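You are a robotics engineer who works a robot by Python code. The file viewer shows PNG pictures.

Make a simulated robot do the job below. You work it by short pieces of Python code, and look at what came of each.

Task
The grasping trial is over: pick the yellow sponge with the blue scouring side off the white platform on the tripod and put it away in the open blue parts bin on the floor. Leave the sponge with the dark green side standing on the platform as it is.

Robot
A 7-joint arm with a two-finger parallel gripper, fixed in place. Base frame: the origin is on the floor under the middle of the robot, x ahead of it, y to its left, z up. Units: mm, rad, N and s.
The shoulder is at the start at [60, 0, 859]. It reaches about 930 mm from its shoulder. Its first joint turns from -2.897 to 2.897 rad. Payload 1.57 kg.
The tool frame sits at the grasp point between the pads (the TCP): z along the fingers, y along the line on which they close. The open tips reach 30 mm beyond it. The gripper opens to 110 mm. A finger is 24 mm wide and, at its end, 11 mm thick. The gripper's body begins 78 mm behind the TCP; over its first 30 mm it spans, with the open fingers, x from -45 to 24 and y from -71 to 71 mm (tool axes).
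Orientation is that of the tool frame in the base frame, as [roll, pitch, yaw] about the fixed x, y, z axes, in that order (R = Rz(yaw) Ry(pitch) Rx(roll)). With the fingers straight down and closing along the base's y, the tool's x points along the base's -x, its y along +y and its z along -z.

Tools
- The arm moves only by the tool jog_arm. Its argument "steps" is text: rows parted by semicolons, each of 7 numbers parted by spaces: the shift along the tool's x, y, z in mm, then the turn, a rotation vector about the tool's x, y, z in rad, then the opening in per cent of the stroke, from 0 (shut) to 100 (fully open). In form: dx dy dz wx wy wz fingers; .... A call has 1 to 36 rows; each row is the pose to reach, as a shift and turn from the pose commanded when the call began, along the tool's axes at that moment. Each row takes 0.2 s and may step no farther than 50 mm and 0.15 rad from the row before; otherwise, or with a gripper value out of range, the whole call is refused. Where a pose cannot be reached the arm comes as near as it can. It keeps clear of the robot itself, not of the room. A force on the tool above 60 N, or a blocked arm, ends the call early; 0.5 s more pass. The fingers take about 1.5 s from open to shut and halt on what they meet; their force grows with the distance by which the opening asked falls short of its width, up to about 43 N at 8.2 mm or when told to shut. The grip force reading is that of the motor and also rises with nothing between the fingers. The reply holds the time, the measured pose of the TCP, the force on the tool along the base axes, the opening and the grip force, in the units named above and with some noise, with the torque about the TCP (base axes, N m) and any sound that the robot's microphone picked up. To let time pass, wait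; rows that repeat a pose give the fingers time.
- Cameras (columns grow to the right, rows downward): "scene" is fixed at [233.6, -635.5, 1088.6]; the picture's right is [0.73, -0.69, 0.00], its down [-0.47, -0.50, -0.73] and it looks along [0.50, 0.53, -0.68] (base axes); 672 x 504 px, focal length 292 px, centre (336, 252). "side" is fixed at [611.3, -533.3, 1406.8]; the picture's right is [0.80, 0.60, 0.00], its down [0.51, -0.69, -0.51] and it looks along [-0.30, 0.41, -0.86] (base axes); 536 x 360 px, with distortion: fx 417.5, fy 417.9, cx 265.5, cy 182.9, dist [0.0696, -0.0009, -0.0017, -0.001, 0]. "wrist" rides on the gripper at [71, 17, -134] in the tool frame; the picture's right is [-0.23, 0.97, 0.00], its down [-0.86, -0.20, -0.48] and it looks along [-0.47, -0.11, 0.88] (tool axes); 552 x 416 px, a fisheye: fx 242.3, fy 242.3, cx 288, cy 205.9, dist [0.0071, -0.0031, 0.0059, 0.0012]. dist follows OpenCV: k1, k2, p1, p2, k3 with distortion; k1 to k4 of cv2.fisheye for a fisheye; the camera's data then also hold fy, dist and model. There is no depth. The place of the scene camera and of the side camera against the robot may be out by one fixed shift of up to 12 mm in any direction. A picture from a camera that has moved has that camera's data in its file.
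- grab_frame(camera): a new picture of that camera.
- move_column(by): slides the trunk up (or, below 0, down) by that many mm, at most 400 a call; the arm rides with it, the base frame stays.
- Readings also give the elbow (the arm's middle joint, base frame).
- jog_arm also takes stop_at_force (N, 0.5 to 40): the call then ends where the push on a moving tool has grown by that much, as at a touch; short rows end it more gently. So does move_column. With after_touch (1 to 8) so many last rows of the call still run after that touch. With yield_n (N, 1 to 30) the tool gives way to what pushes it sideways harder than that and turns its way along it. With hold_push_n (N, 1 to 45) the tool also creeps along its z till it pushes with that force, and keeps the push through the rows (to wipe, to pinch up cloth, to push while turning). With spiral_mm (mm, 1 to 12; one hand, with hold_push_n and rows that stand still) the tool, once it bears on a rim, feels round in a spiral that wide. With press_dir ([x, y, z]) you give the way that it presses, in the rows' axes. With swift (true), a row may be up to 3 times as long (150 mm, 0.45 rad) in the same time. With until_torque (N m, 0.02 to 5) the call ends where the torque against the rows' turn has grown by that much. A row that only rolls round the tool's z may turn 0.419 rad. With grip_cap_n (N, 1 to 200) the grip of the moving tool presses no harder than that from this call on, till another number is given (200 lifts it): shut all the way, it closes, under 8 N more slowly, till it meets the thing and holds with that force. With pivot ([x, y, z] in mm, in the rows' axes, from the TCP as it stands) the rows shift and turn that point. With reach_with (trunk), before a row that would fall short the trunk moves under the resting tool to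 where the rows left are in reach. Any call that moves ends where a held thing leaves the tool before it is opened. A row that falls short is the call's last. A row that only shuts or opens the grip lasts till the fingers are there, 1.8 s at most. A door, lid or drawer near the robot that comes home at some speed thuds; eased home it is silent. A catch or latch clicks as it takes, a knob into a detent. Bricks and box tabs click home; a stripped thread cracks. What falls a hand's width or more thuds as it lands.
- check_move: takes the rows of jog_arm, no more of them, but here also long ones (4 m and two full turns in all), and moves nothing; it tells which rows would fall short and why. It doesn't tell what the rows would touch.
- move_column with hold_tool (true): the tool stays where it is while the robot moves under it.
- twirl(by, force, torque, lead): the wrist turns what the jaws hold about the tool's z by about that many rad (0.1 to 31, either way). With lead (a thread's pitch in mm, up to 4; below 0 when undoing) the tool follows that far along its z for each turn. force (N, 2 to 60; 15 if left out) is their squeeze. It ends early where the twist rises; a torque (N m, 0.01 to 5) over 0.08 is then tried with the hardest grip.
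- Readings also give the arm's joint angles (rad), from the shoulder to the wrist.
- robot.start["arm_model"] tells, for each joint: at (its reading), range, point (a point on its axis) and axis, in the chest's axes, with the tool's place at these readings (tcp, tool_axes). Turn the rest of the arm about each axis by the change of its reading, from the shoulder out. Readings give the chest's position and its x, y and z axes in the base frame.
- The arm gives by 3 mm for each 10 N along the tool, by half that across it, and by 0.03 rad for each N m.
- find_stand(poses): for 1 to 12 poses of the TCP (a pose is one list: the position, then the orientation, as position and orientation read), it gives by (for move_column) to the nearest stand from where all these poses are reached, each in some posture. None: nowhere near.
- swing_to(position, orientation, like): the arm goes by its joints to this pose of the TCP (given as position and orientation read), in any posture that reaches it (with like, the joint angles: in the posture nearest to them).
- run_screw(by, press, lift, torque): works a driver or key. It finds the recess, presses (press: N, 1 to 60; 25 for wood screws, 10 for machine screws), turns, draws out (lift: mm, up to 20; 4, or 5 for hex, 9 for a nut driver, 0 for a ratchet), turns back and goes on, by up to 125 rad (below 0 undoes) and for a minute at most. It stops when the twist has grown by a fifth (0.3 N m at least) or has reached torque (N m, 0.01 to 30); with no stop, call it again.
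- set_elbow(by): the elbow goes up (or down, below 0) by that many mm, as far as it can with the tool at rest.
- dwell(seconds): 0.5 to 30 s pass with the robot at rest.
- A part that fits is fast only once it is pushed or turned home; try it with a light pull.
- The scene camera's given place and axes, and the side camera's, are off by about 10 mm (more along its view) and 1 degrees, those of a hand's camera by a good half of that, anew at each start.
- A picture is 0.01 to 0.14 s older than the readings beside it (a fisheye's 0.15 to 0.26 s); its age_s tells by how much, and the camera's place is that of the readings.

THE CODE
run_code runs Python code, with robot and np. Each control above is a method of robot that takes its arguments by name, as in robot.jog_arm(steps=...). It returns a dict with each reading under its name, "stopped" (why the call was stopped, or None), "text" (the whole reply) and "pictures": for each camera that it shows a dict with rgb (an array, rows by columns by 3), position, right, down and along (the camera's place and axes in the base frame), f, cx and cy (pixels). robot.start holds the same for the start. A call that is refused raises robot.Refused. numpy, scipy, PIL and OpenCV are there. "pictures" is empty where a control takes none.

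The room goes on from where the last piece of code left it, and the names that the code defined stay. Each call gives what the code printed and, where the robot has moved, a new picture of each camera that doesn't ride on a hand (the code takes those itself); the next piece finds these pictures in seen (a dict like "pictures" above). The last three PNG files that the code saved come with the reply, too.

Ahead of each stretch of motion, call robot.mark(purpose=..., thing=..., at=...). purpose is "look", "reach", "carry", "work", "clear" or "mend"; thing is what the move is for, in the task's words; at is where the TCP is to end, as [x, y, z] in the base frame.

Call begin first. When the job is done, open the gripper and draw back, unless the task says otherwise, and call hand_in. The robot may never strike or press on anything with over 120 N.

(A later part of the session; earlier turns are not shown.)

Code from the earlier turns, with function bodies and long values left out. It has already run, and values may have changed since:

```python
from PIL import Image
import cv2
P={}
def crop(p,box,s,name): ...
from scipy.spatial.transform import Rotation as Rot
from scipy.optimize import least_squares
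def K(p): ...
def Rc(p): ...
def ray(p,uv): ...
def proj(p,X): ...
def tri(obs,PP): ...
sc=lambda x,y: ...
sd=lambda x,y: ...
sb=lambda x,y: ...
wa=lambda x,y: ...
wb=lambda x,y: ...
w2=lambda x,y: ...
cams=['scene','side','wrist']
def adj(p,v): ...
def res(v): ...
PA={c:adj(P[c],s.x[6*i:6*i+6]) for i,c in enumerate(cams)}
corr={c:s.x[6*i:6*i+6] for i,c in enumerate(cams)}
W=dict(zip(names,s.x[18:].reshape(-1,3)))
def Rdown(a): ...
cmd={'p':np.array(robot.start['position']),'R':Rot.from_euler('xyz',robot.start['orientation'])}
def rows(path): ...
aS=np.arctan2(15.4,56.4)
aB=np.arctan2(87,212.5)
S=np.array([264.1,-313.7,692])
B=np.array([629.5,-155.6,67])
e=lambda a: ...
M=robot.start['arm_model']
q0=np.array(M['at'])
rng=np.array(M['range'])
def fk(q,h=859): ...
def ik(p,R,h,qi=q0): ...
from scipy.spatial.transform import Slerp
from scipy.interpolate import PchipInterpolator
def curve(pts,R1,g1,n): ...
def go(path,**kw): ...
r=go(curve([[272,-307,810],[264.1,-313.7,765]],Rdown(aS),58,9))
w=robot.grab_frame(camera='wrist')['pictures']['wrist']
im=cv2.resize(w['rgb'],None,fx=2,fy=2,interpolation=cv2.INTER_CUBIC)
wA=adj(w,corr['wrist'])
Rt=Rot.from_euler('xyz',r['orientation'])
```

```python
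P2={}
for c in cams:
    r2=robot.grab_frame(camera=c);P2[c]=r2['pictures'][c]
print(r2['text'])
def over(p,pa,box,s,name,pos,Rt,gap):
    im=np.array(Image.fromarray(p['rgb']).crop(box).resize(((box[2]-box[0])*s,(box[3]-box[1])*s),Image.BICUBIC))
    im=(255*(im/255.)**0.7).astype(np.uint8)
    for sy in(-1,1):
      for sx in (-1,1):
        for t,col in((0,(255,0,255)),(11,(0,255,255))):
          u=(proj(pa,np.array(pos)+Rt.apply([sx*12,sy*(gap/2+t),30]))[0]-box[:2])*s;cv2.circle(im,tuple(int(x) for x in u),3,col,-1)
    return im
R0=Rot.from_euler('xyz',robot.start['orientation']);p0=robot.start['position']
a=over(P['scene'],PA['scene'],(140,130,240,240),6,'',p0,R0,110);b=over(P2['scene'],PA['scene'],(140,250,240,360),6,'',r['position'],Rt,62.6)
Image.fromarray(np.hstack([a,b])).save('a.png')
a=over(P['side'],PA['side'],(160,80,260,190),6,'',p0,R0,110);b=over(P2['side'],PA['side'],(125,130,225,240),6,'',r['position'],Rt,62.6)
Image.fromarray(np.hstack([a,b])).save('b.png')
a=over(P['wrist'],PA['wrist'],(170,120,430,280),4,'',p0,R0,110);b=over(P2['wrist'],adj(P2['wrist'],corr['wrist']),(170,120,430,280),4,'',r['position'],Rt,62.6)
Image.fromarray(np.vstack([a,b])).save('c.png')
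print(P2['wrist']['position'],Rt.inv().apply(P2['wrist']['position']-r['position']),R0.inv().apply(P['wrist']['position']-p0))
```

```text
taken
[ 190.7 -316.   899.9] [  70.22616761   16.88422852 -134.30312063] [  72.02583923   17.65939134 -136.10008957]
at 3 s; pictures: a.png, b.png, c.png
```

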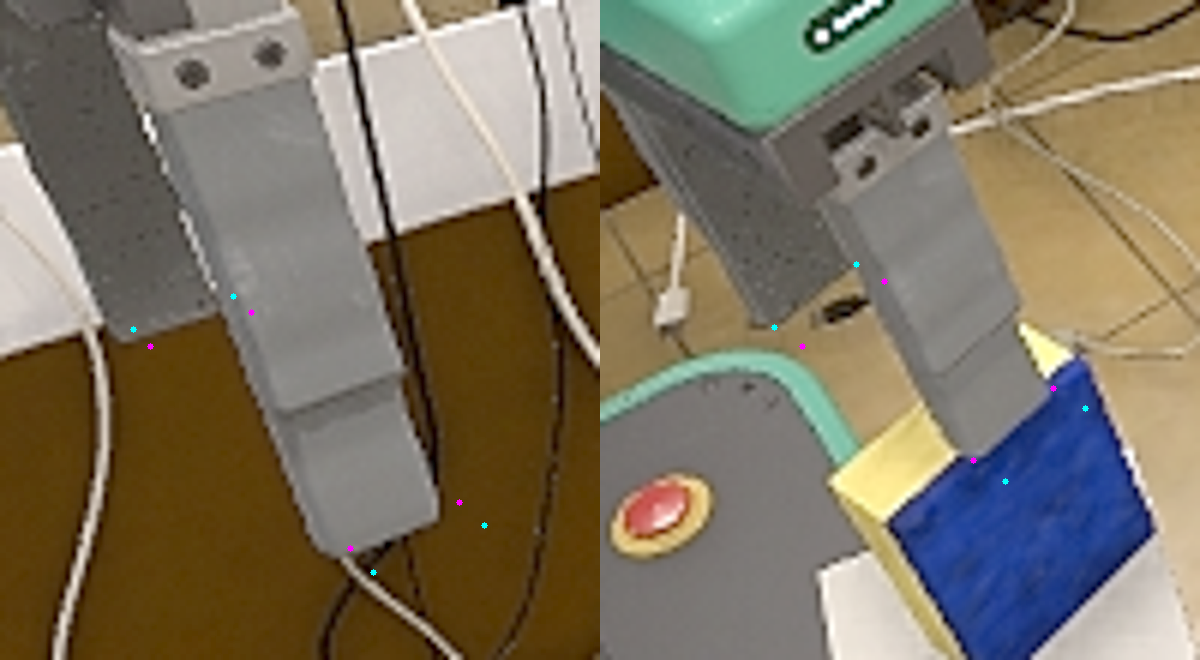

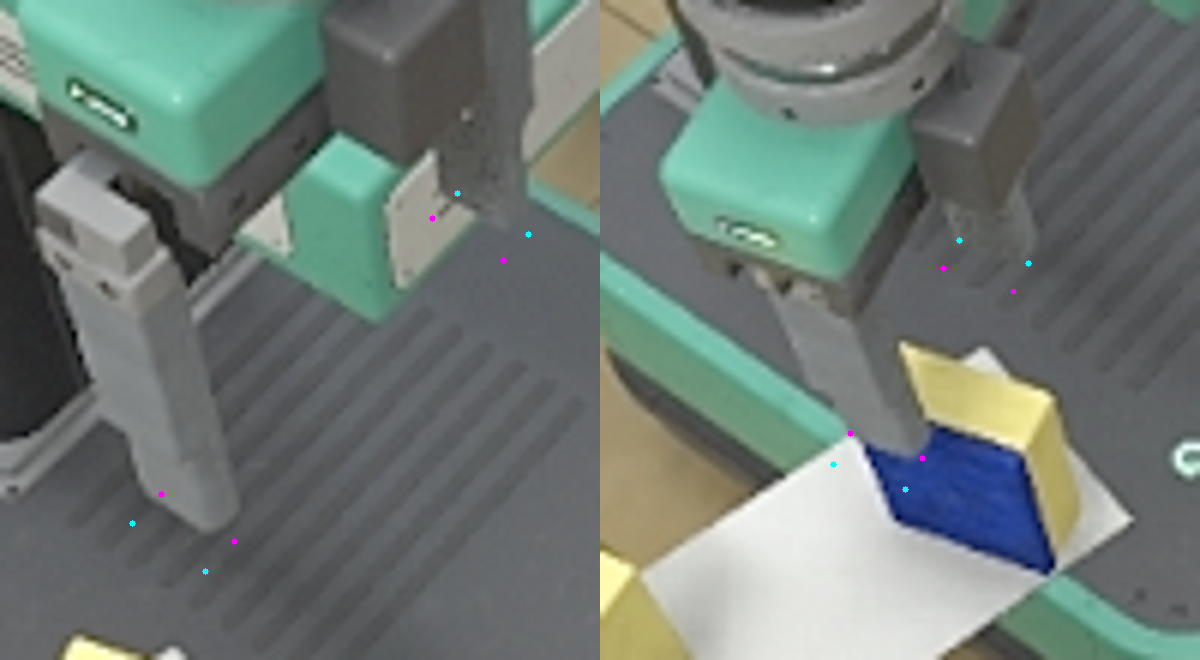

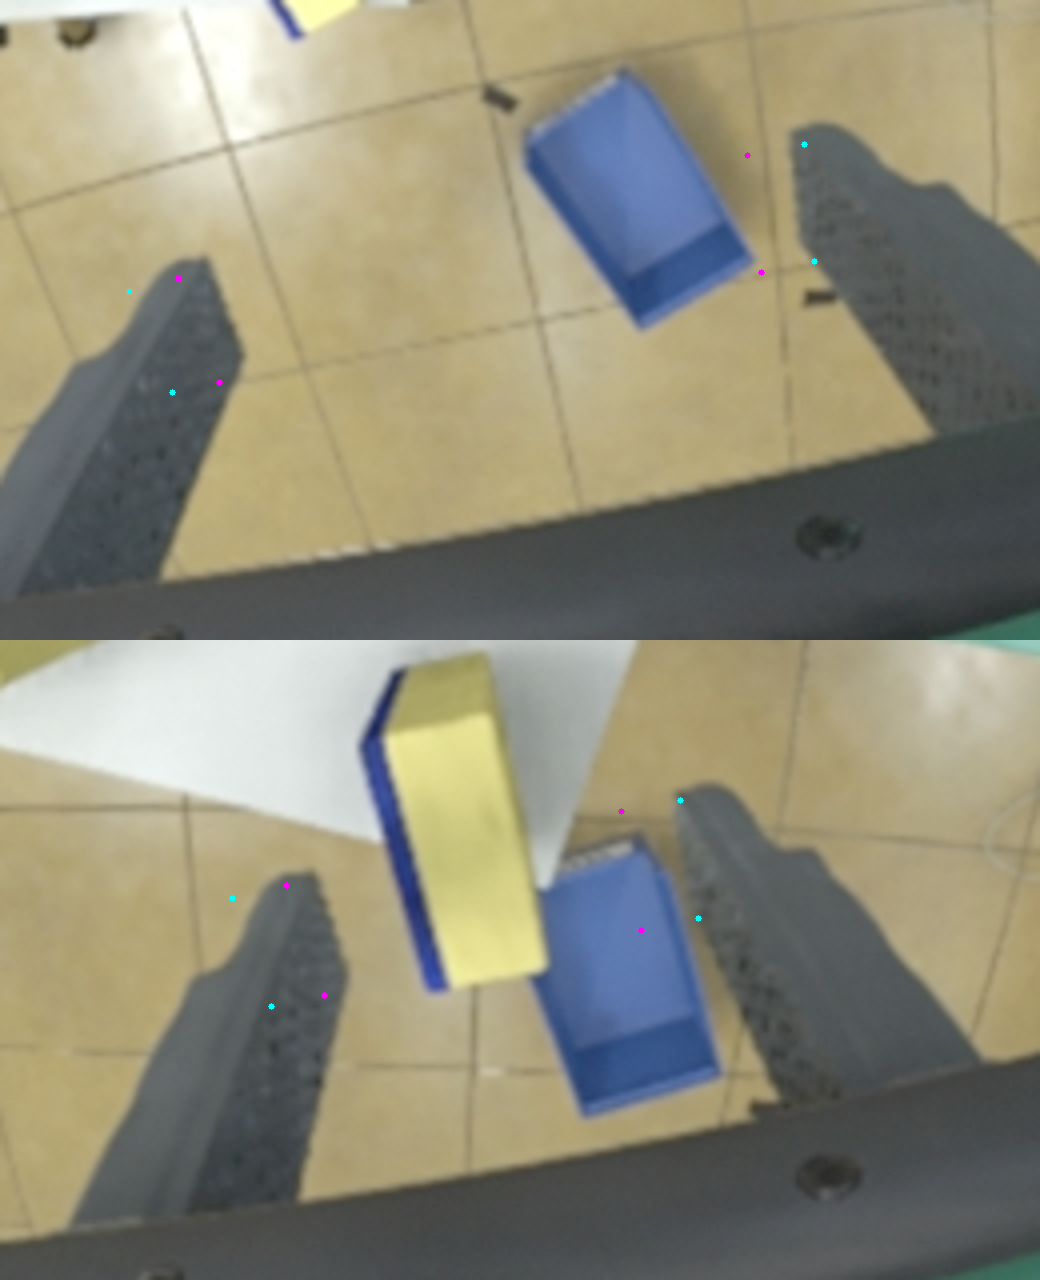

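```python
wA=adj(P2['wrist'],corr['wrist']);p1=np.array(r['position'])
cw=lambda x,y:(170+x/4,120+y/4)
obs=[(PA['wrist'],0,1,-1,cw(207,258)),(PA['wrist'],0,-1,-1,cw(245,355)),(PA['wrist'],0,1,1,cw(790,132)),(PA['wrist'],0,-1,1,cw(802,245)),
(wA,1,1,-1,cw(314,232)),(wA,1,-1,-1,cw(349,332)),(wA,1,1,1,cw(675,155)),(wA,1,-1,1,cw(688,265)),
(PA['scene'],0,1,1,(140+122/6,130+342/6)),(PA['scene'],1,1,1,(140+160/6,250+328/6)),
(PA['side'],0,-1,-1,(160+240/6,80+512/6)),(PA['side'],1,-1,-1,(125+330/6,130+435/6))]
def f(v):
    o=[]
    for p,k,sx,sy,uv in obs:
        X=(np.array(p0),p1)[k]+(R0,Rt)[k].apply([sx*12,sy*((110,62.6)[k]+v[3+k])/2,30])+v[:3]
        o+=list(proj(p,X)[0]-uv)
    return o
s2=least_squares(f,np.zeros(5));print(s2.x.round(1),s2.fun.round(1))
off=s2.x[:3]
def onz(p,uv,z):
    d=ray(p,uv);return p['position']+d*(z-p['position'][2])/d[2]
c4=np.array([onz(wA,cw(x,y-640),712.3) for x,y in[(360,746),(430,995),(548,970),(492,712)]])-off
print(c4.round(1),c4.mean(0),np.linalg.norm(c4-np.roll(c4,1,0),axis=1))
d=(c4[1]-c4[0])+(c4[2]-c4[3]);print(np.arctan2(d[1],d[0]),aS)
print(S-off,B-off)
```

```text
[-4.   7.5 -0.   1.3  3.9] [-0.8 -1.4 -0.2  1.1 -0.7 -1.3 -0.7  0.1  0.5 -0.8  0.9  2.3  0.1 -1.
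  1.4  1.4 -0.1 -0.4  1.6  1.   0.1  0.5 -0.6  0.7]
[[ 242.6 -342.9  712.3]
 [ 298.5 -327.8  712.3]
 [ 291.2 -302.2  712.3]
 [ 234.9 -317.1  712.3]] [ 266.80106625 -322.51549826  712.34957981] [26.93359261 57.85566275 26.62948982 58.27605551]
0.2619896925114524 0.26655207914492296
[ 268.09026558 -321.24160924  692.04957981] [ 633.49026558 -163.14160924   67.04957981]
at 3 s; pictures: none, as the robot has not moved
```

```python
S=np.array([267.8,-322.2,691]);B=np.array([633.5,-163.1,67]);aS=0.263
robot.mark(purpose='reach',thing='yellow sponge with the blue scouring side',at=S.tolist())
path=curve([[267,-320.5,738],S],Rdown(aS),58,7)+[(S,Rdown(aS),0)]
r=go(path,grip_cap_n=8)
w=robot.grab_frame(camera='wrist')['pictures']['wrist'];crop(w,(0,0,552,416),2,'c.png')
```

```text
t: 7.4
position: [266.6, -322.4, 690.6]
orientation: [-3.137, 0.005, -2.883]
force: [0.7, 0.7, -0.5]
moment: [-0.01, 0.01, 0.02]
finger_gap: 25.6
grasp_force: 6.1
joint angles: [1.004, -0.147, 0.555, 1.854, -0.005, 0.876, -1.258]
elbow: [96.7, -61.9, 1141.2]
joints allow a turn about the tool's z of: [4.189, -1.745]
trunk travel left (down, up): [-266.0, 324.0]
chest position: [0.7, -0.0, 859.0]
chest axes: [[1.0, 0.0, 0.0], [0.0, 1.0, 0.0], [0.0, 0.0, 1.0]]
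at 7 s; pictures: scene, side, c.png
```

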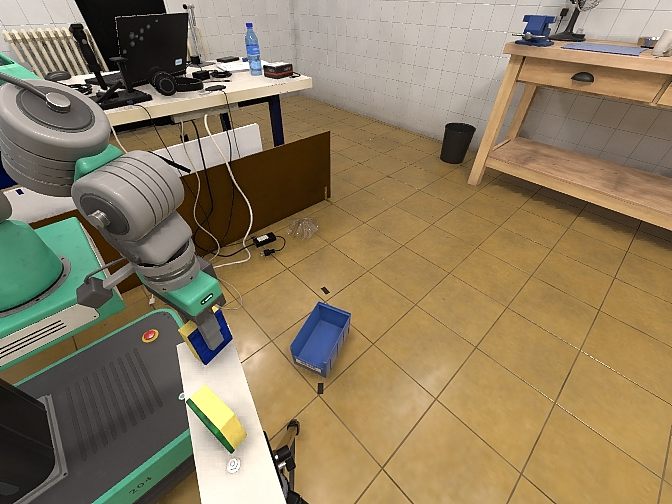

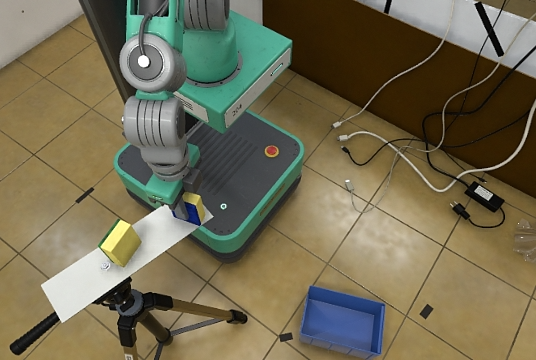

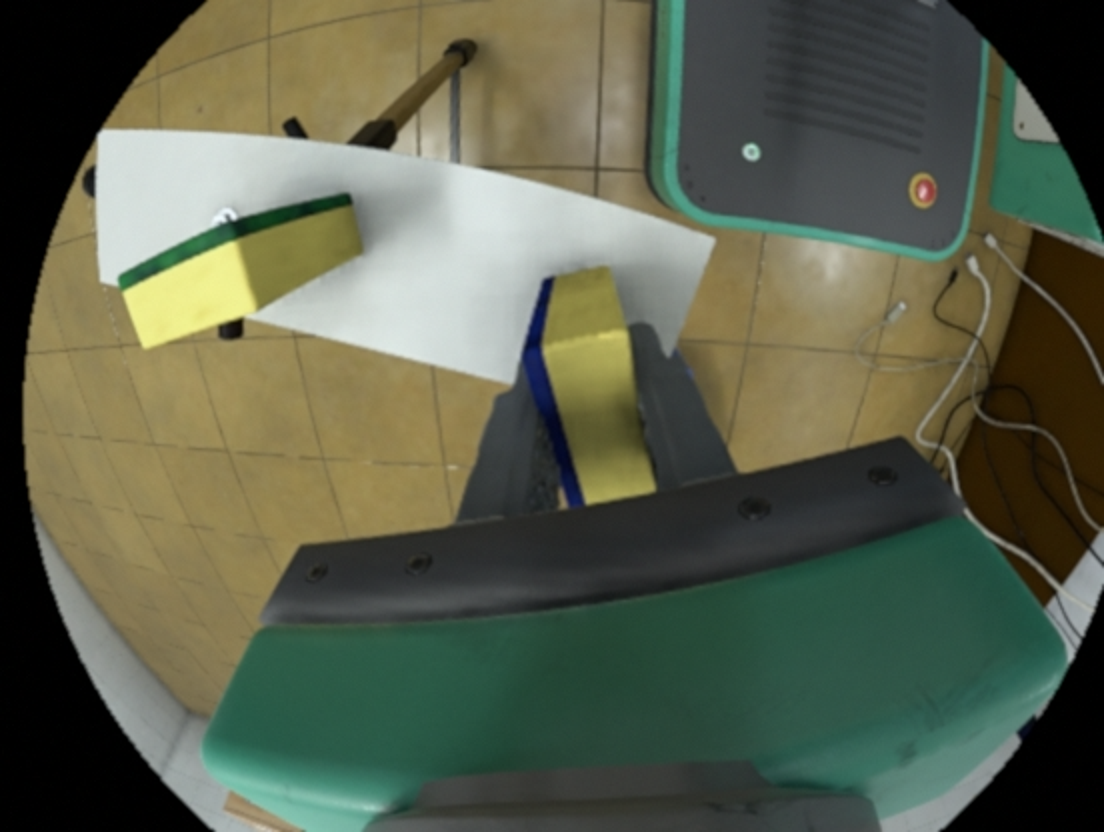

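```python
B=np.array([628,-165.4,67])
path=curve([[270,-321,722],[310,-303,745],[430,-250,715],[575,-188,600],[B[0],B[1],475]],Rdown(aB),0,22)
pp=np.array([cmd['p']]+[x[0] for x in path]);print(pp.round(0)[:10],np.linalg.norm(np.diff(pp,axis=0),axis=1).max())
c=robot.check_move(steps=rows(path));print(c['text'])
if 'would fall short' not in c['text'] or 'none' in c['text'].lower():
    robot.mark(purpose='carry',thing='yellow sponge with the blue scouring side',at=B.tolist())
    r=go(path)
    if r['stopped'] is None and r['finger_gap']>15:
        r=robot.move_column(by=-255);print(r['text'])
        w=robot.grab_frame(camera='wrist')['pictures']['wrist'];crop(w,(0,0,552,416),2,'c.png')
```

```text
[[ 268. -322.  691.]
 [ 268. -322.  695.]
 [ 268. -322.  706.]
 [ 270. -321.  720.]
 [ 278. -317.  733.]
 [ 302. -307.  744.]
 [ 327. -296.  744.]
 [ 355. -283.  739.]
 [ 386. -269.  731.]
 [ 417. -255.  720.]] 39.27682471107779
every row is in reach
t: 12.2
position: [628.3, -163.5, 475.2]
orientation: [-3.14, 0.004, -2.759]
force: [-0.4, -1.3, 0.0]
moment: [0.0, -0.01, 0.0]
finger_gap: 25.6
grasp_force: 5.7
joint angles: [0.283, 0.974, 0.424, 0.901, -0.002, 0.841, -0.663]
elbow: [339.9, -82.2, 937.7]
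joints allow a turn about the tool's z of: [3.665, -2.269]
trunk travel left (down, up): [-266.0, 324.0]
chest position: [0.7, -0.0, 859.0]
chest axes: [[1.0, 0.0, 0.0], [0.0, 1.0, 0.0], [0.0, 0.0, 1.0]]
t: 16.1
position: [628.8, -165.1, 220.9]
orientation: [-3.14, 0.004, -2.759]
force: [0.8, 0.7, 0.0]
moment: [0.03, -0.02, -0.02]
finger_gap: 25.6
grasp_force: 5.6
joint angles: [0.283, 0.969, 0.452, 0.873, -0.002, 0.845, -0.665]
elbow: [338.9, -82.0, 680.2]
trunk travel left (down, up): [-11.0, 579.0]
chest position: [-0.1, -0.0, 607.4]
chest axes: [[1.0, 0.0, 0.0], [0.0, 1.0, 0.0], [0.0, 0.0, 1.0]]
at 16 s; pictures: scene, side, c.png
```

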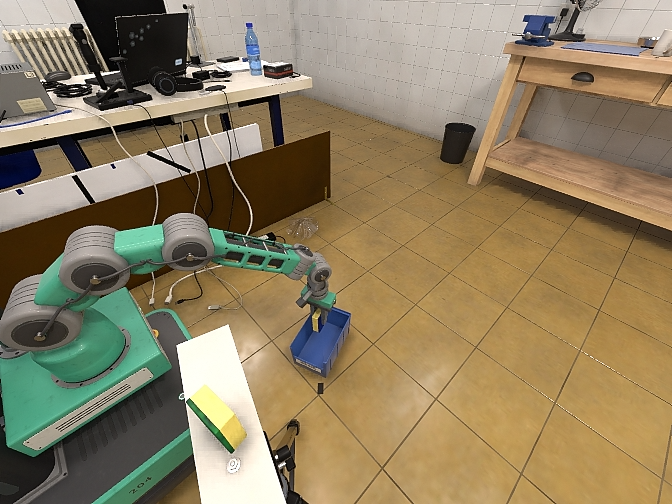

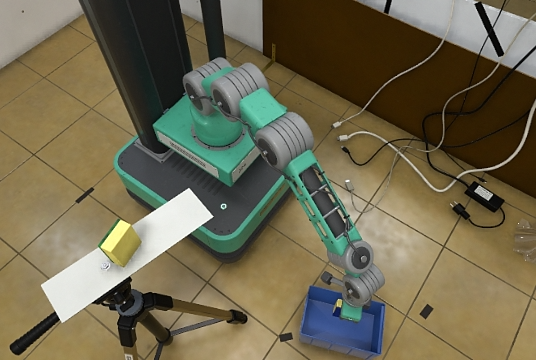

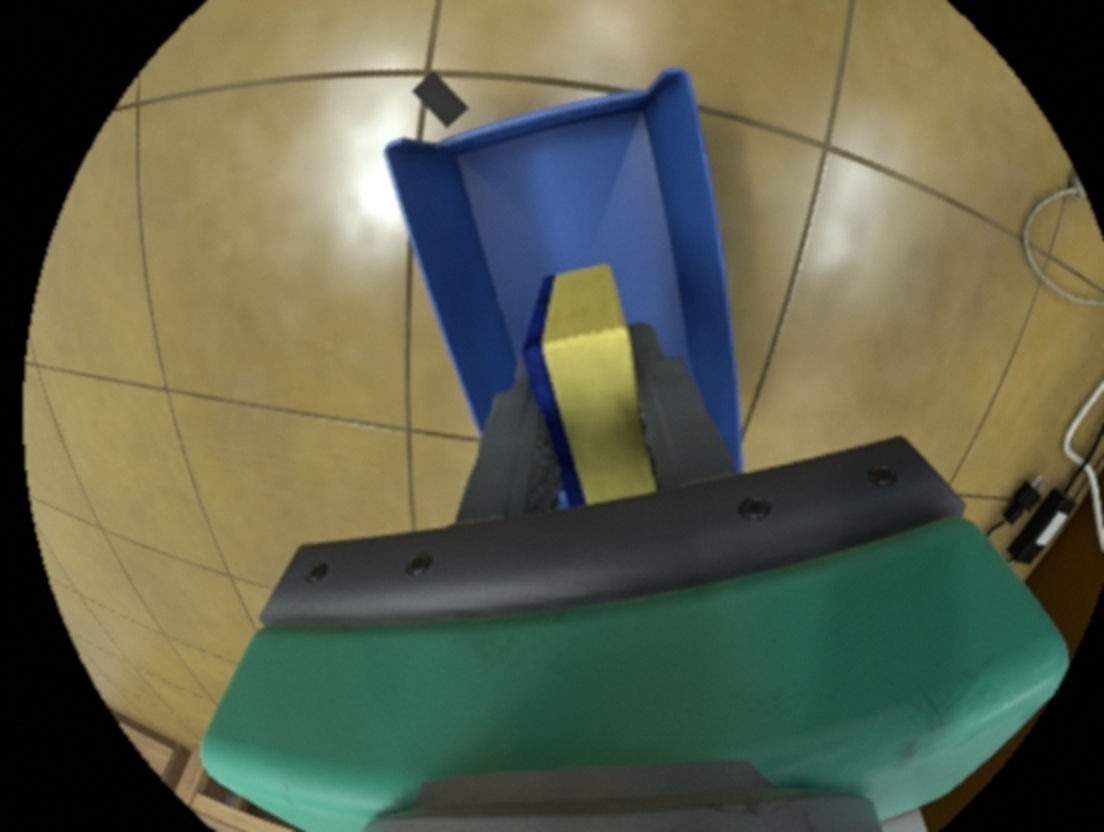

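```python
cmd['p']=cmd['p']+[0,0,-255]
print(robot.check_move(steps=rows([([B[0],B[1],z],Rdown(aB),0) for z in (180,130,80,58)]))['text'])
robot.mark(purpose='carry',thing='yellow sponge with the blue scouring side',at=[B[0],B[1],64])
r=go(curve([[B[0],B[1],76]],Rdown(aB),0,8))
if r['stopped'] is None:
    r=go([([B[0],B[1],z],Rdown(aB),0) for z in np.arange(74,59,-2)],stop_at_force=3)
w=robot.grab_frame(camera='wrist')['pictures']['wrist'];crop(w,(0,0,552,416),2,'c.png')
```

```text
every row is in reach
t: 18.1
position: [630.7, -164.4, 77.2]
orientation: [3.141, 0.004, -2.759]
force: [-0.1, 0.1, 0.5]
moment: [0.02, -0.02, -0.02]
finger_gap: 25.6
grasp_force: 5.5
joint angles: [0.283, 1.48, 0.312, 0.545, -0.002, 0.801, -0.665]
elbow: [346.8, -83.5, 547.0]
joints allow a turn about the tool's z of: [3.665, -2.269]
trunk travel left (down, up): [-11.0, 579.0]
chest position: [-0.1, -0.0, 607.4]
chest axes: [[1.0, 0.0, 0.0], [0.0, 1.0, 0.0], [0.0, 0.0, 1.0]]
t: 20.6
position: [629.1, -166.9, 63.1]
orientation: [-3.14, 0.004, -2.759]
force: [-1.3, -0.5, 1.5]
moment: [0.03, 0.01, -0.02]
finger_gap: 25.6
grasp_force: 5.8
joint angles: [0.283, 1.552, 0.278, 0.499, -0.002, 0.808, -0.665]
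elbow: [346.2, -82.6, 532.9]
joints allow a turn about the tool's z of: [3.665, -2.269]
trunk travel left (down, up): [-13.0, 577.0]
chest position: [-0.1, -0.0, 607.4]
chest axes: [[1.0, 0.0, 0.0001], [0.0, 1.0, 0.0], [-0.0001, 0.0, 1.0]]
stopped in row 8: the force on the tool changed by as much as was asked; the commanded pose now lies on the row's line, as far along as the tool got
at 21 s; pictures: scene, side, c.png
```

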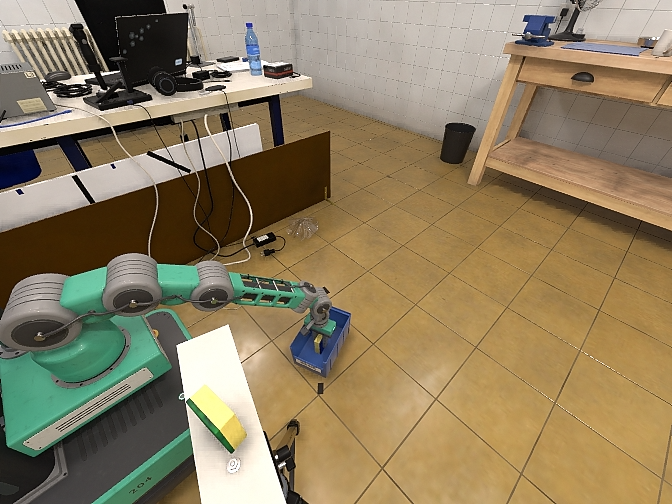

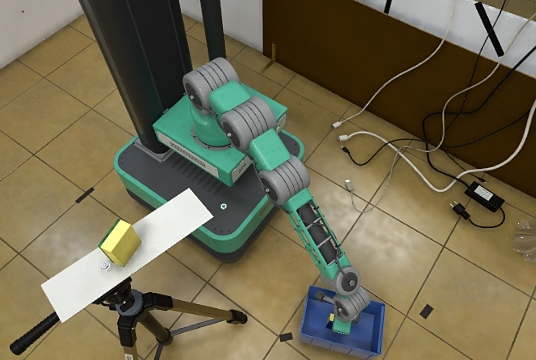

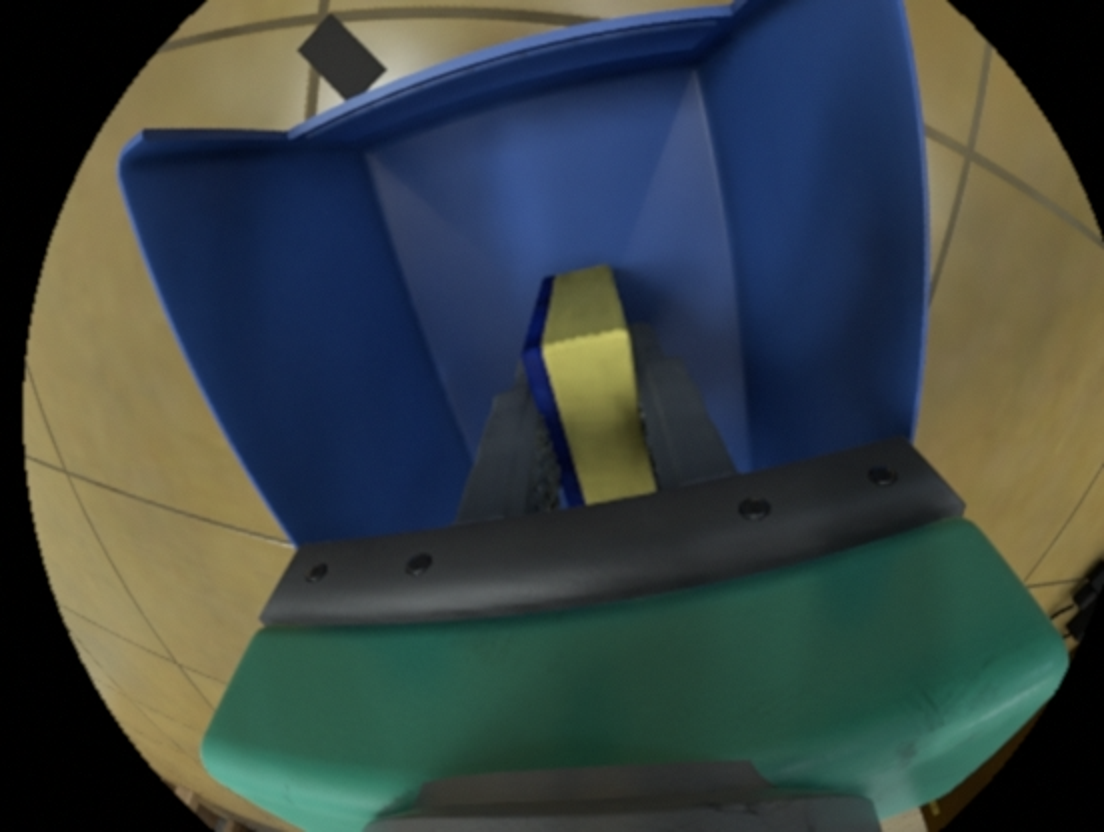

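```python
p=cmd['p'].copy();R=cmd['R']
robot.mark(purpose='clear',thing='yellow sponge with the blue scouring side',at=[p[0],p[1],300])
cmd['g']=52
up=curve([[p[0],p[1],300]],R,52,12)
up=[(x,Rr,52+48*np.clip((x[2]-175)/120,0,1)) for x,Rr,g in up]
r=go([(p,R,52)]+up)
F={c:robot.grab_frame(camera=c)['pictures'][c] for c in cams}
crop(F['scene'],(160,280,380,504),5,'a.png');crop(F['side'],(30,160,440,360),3,'b.png');crop(F['wrist'],(0,0,552,416),2,'c.png')
```

```text
t: 24.2
position: [630.5, -167.2, 300.2]
orientation: [-3.139, 0.003, -2.75]
force: [-0.7, -0.3, 0.3]
moment: [0.0, 0.0, 0.01]
finger_gap: 109.8
grasp_force: 0.0
joint angles: [0.283, 0.801, 0.431, 0.969, -0.002, 0.935, -0.674]
elbow: [323.6, -74.5, 731.9]
joints allow a turn about the tool's z of: [3.665, -2.269]
trunk travel left (down, up): [-13.0, 577.0]
chest position: [-0.1, -0.0, 607.4]
chest axes: [[1.0, 0.0, 0.0], [0.0, 1.0, 0.0], [0.0, 0.0, 1.0]]
at 24 s; pictures: scene, side, a.png, b.png, c.png
```

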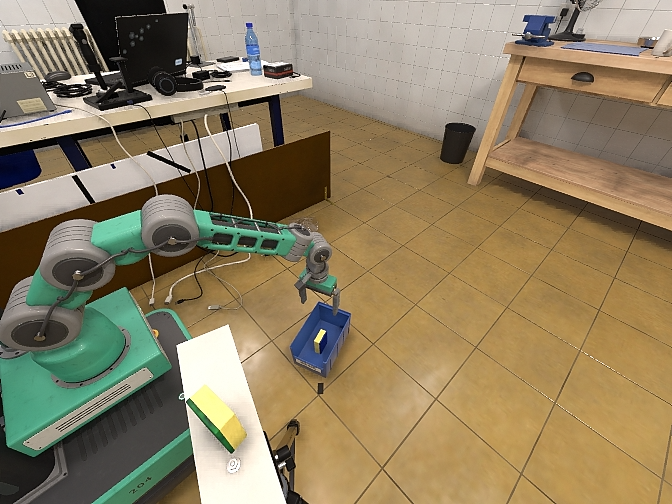

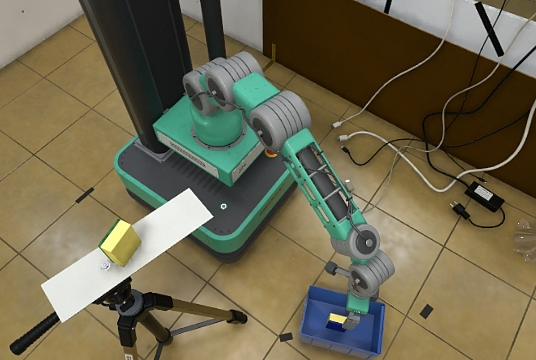

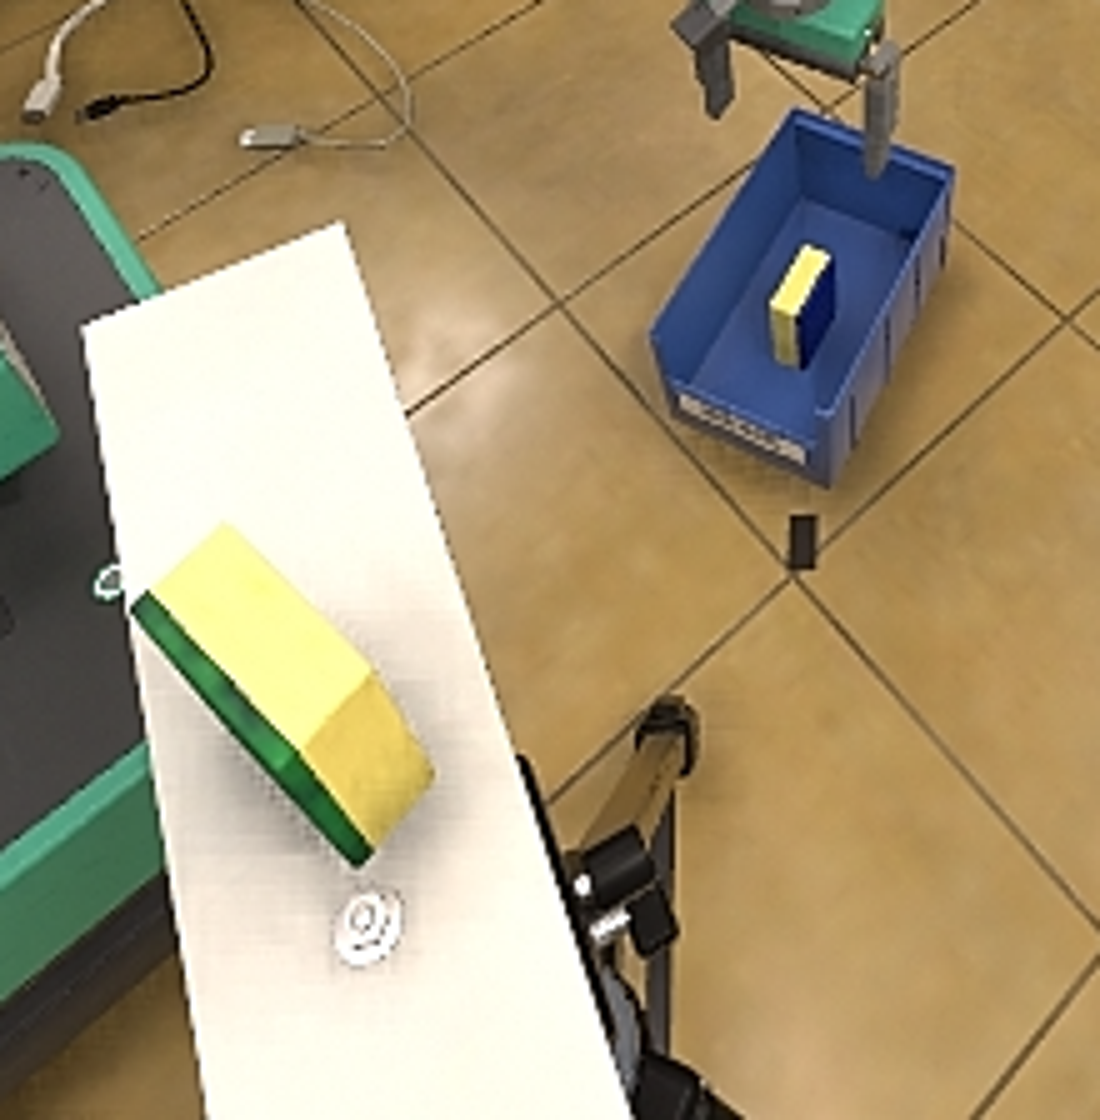

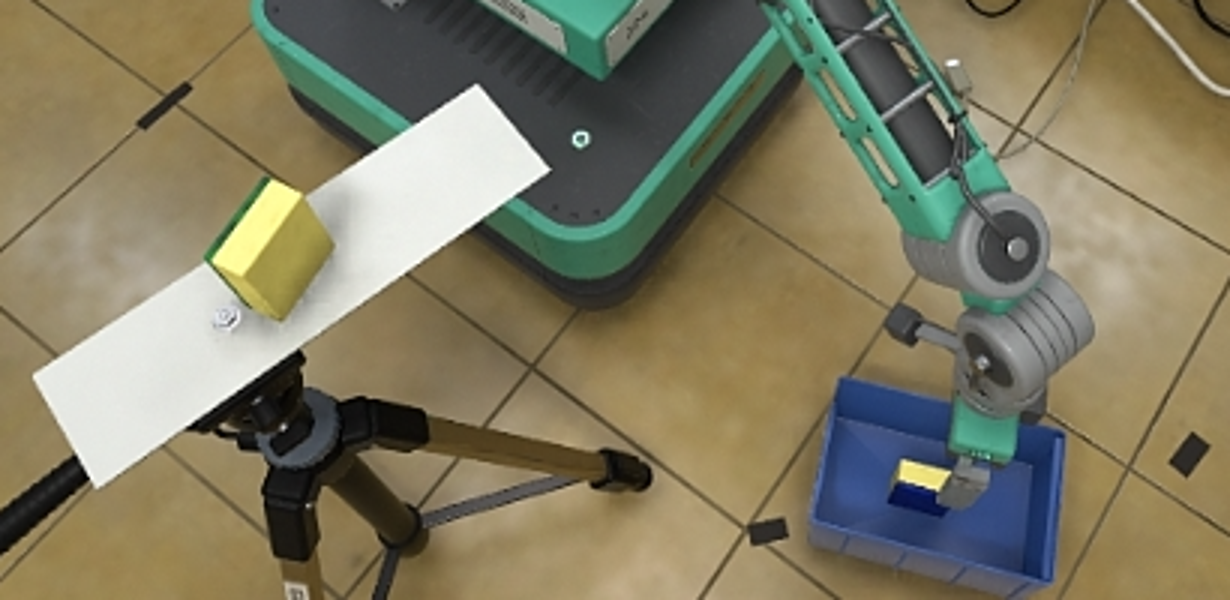

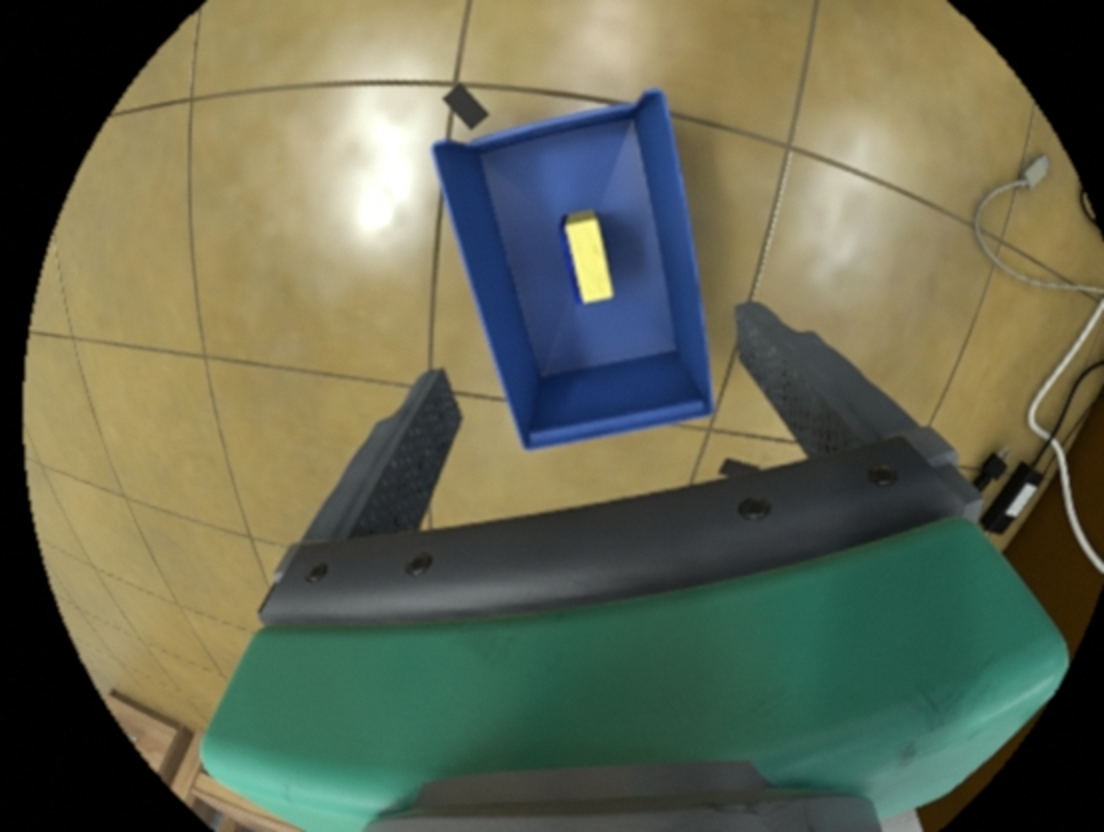

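Request:
hand_in()

```text
Handed in.
```

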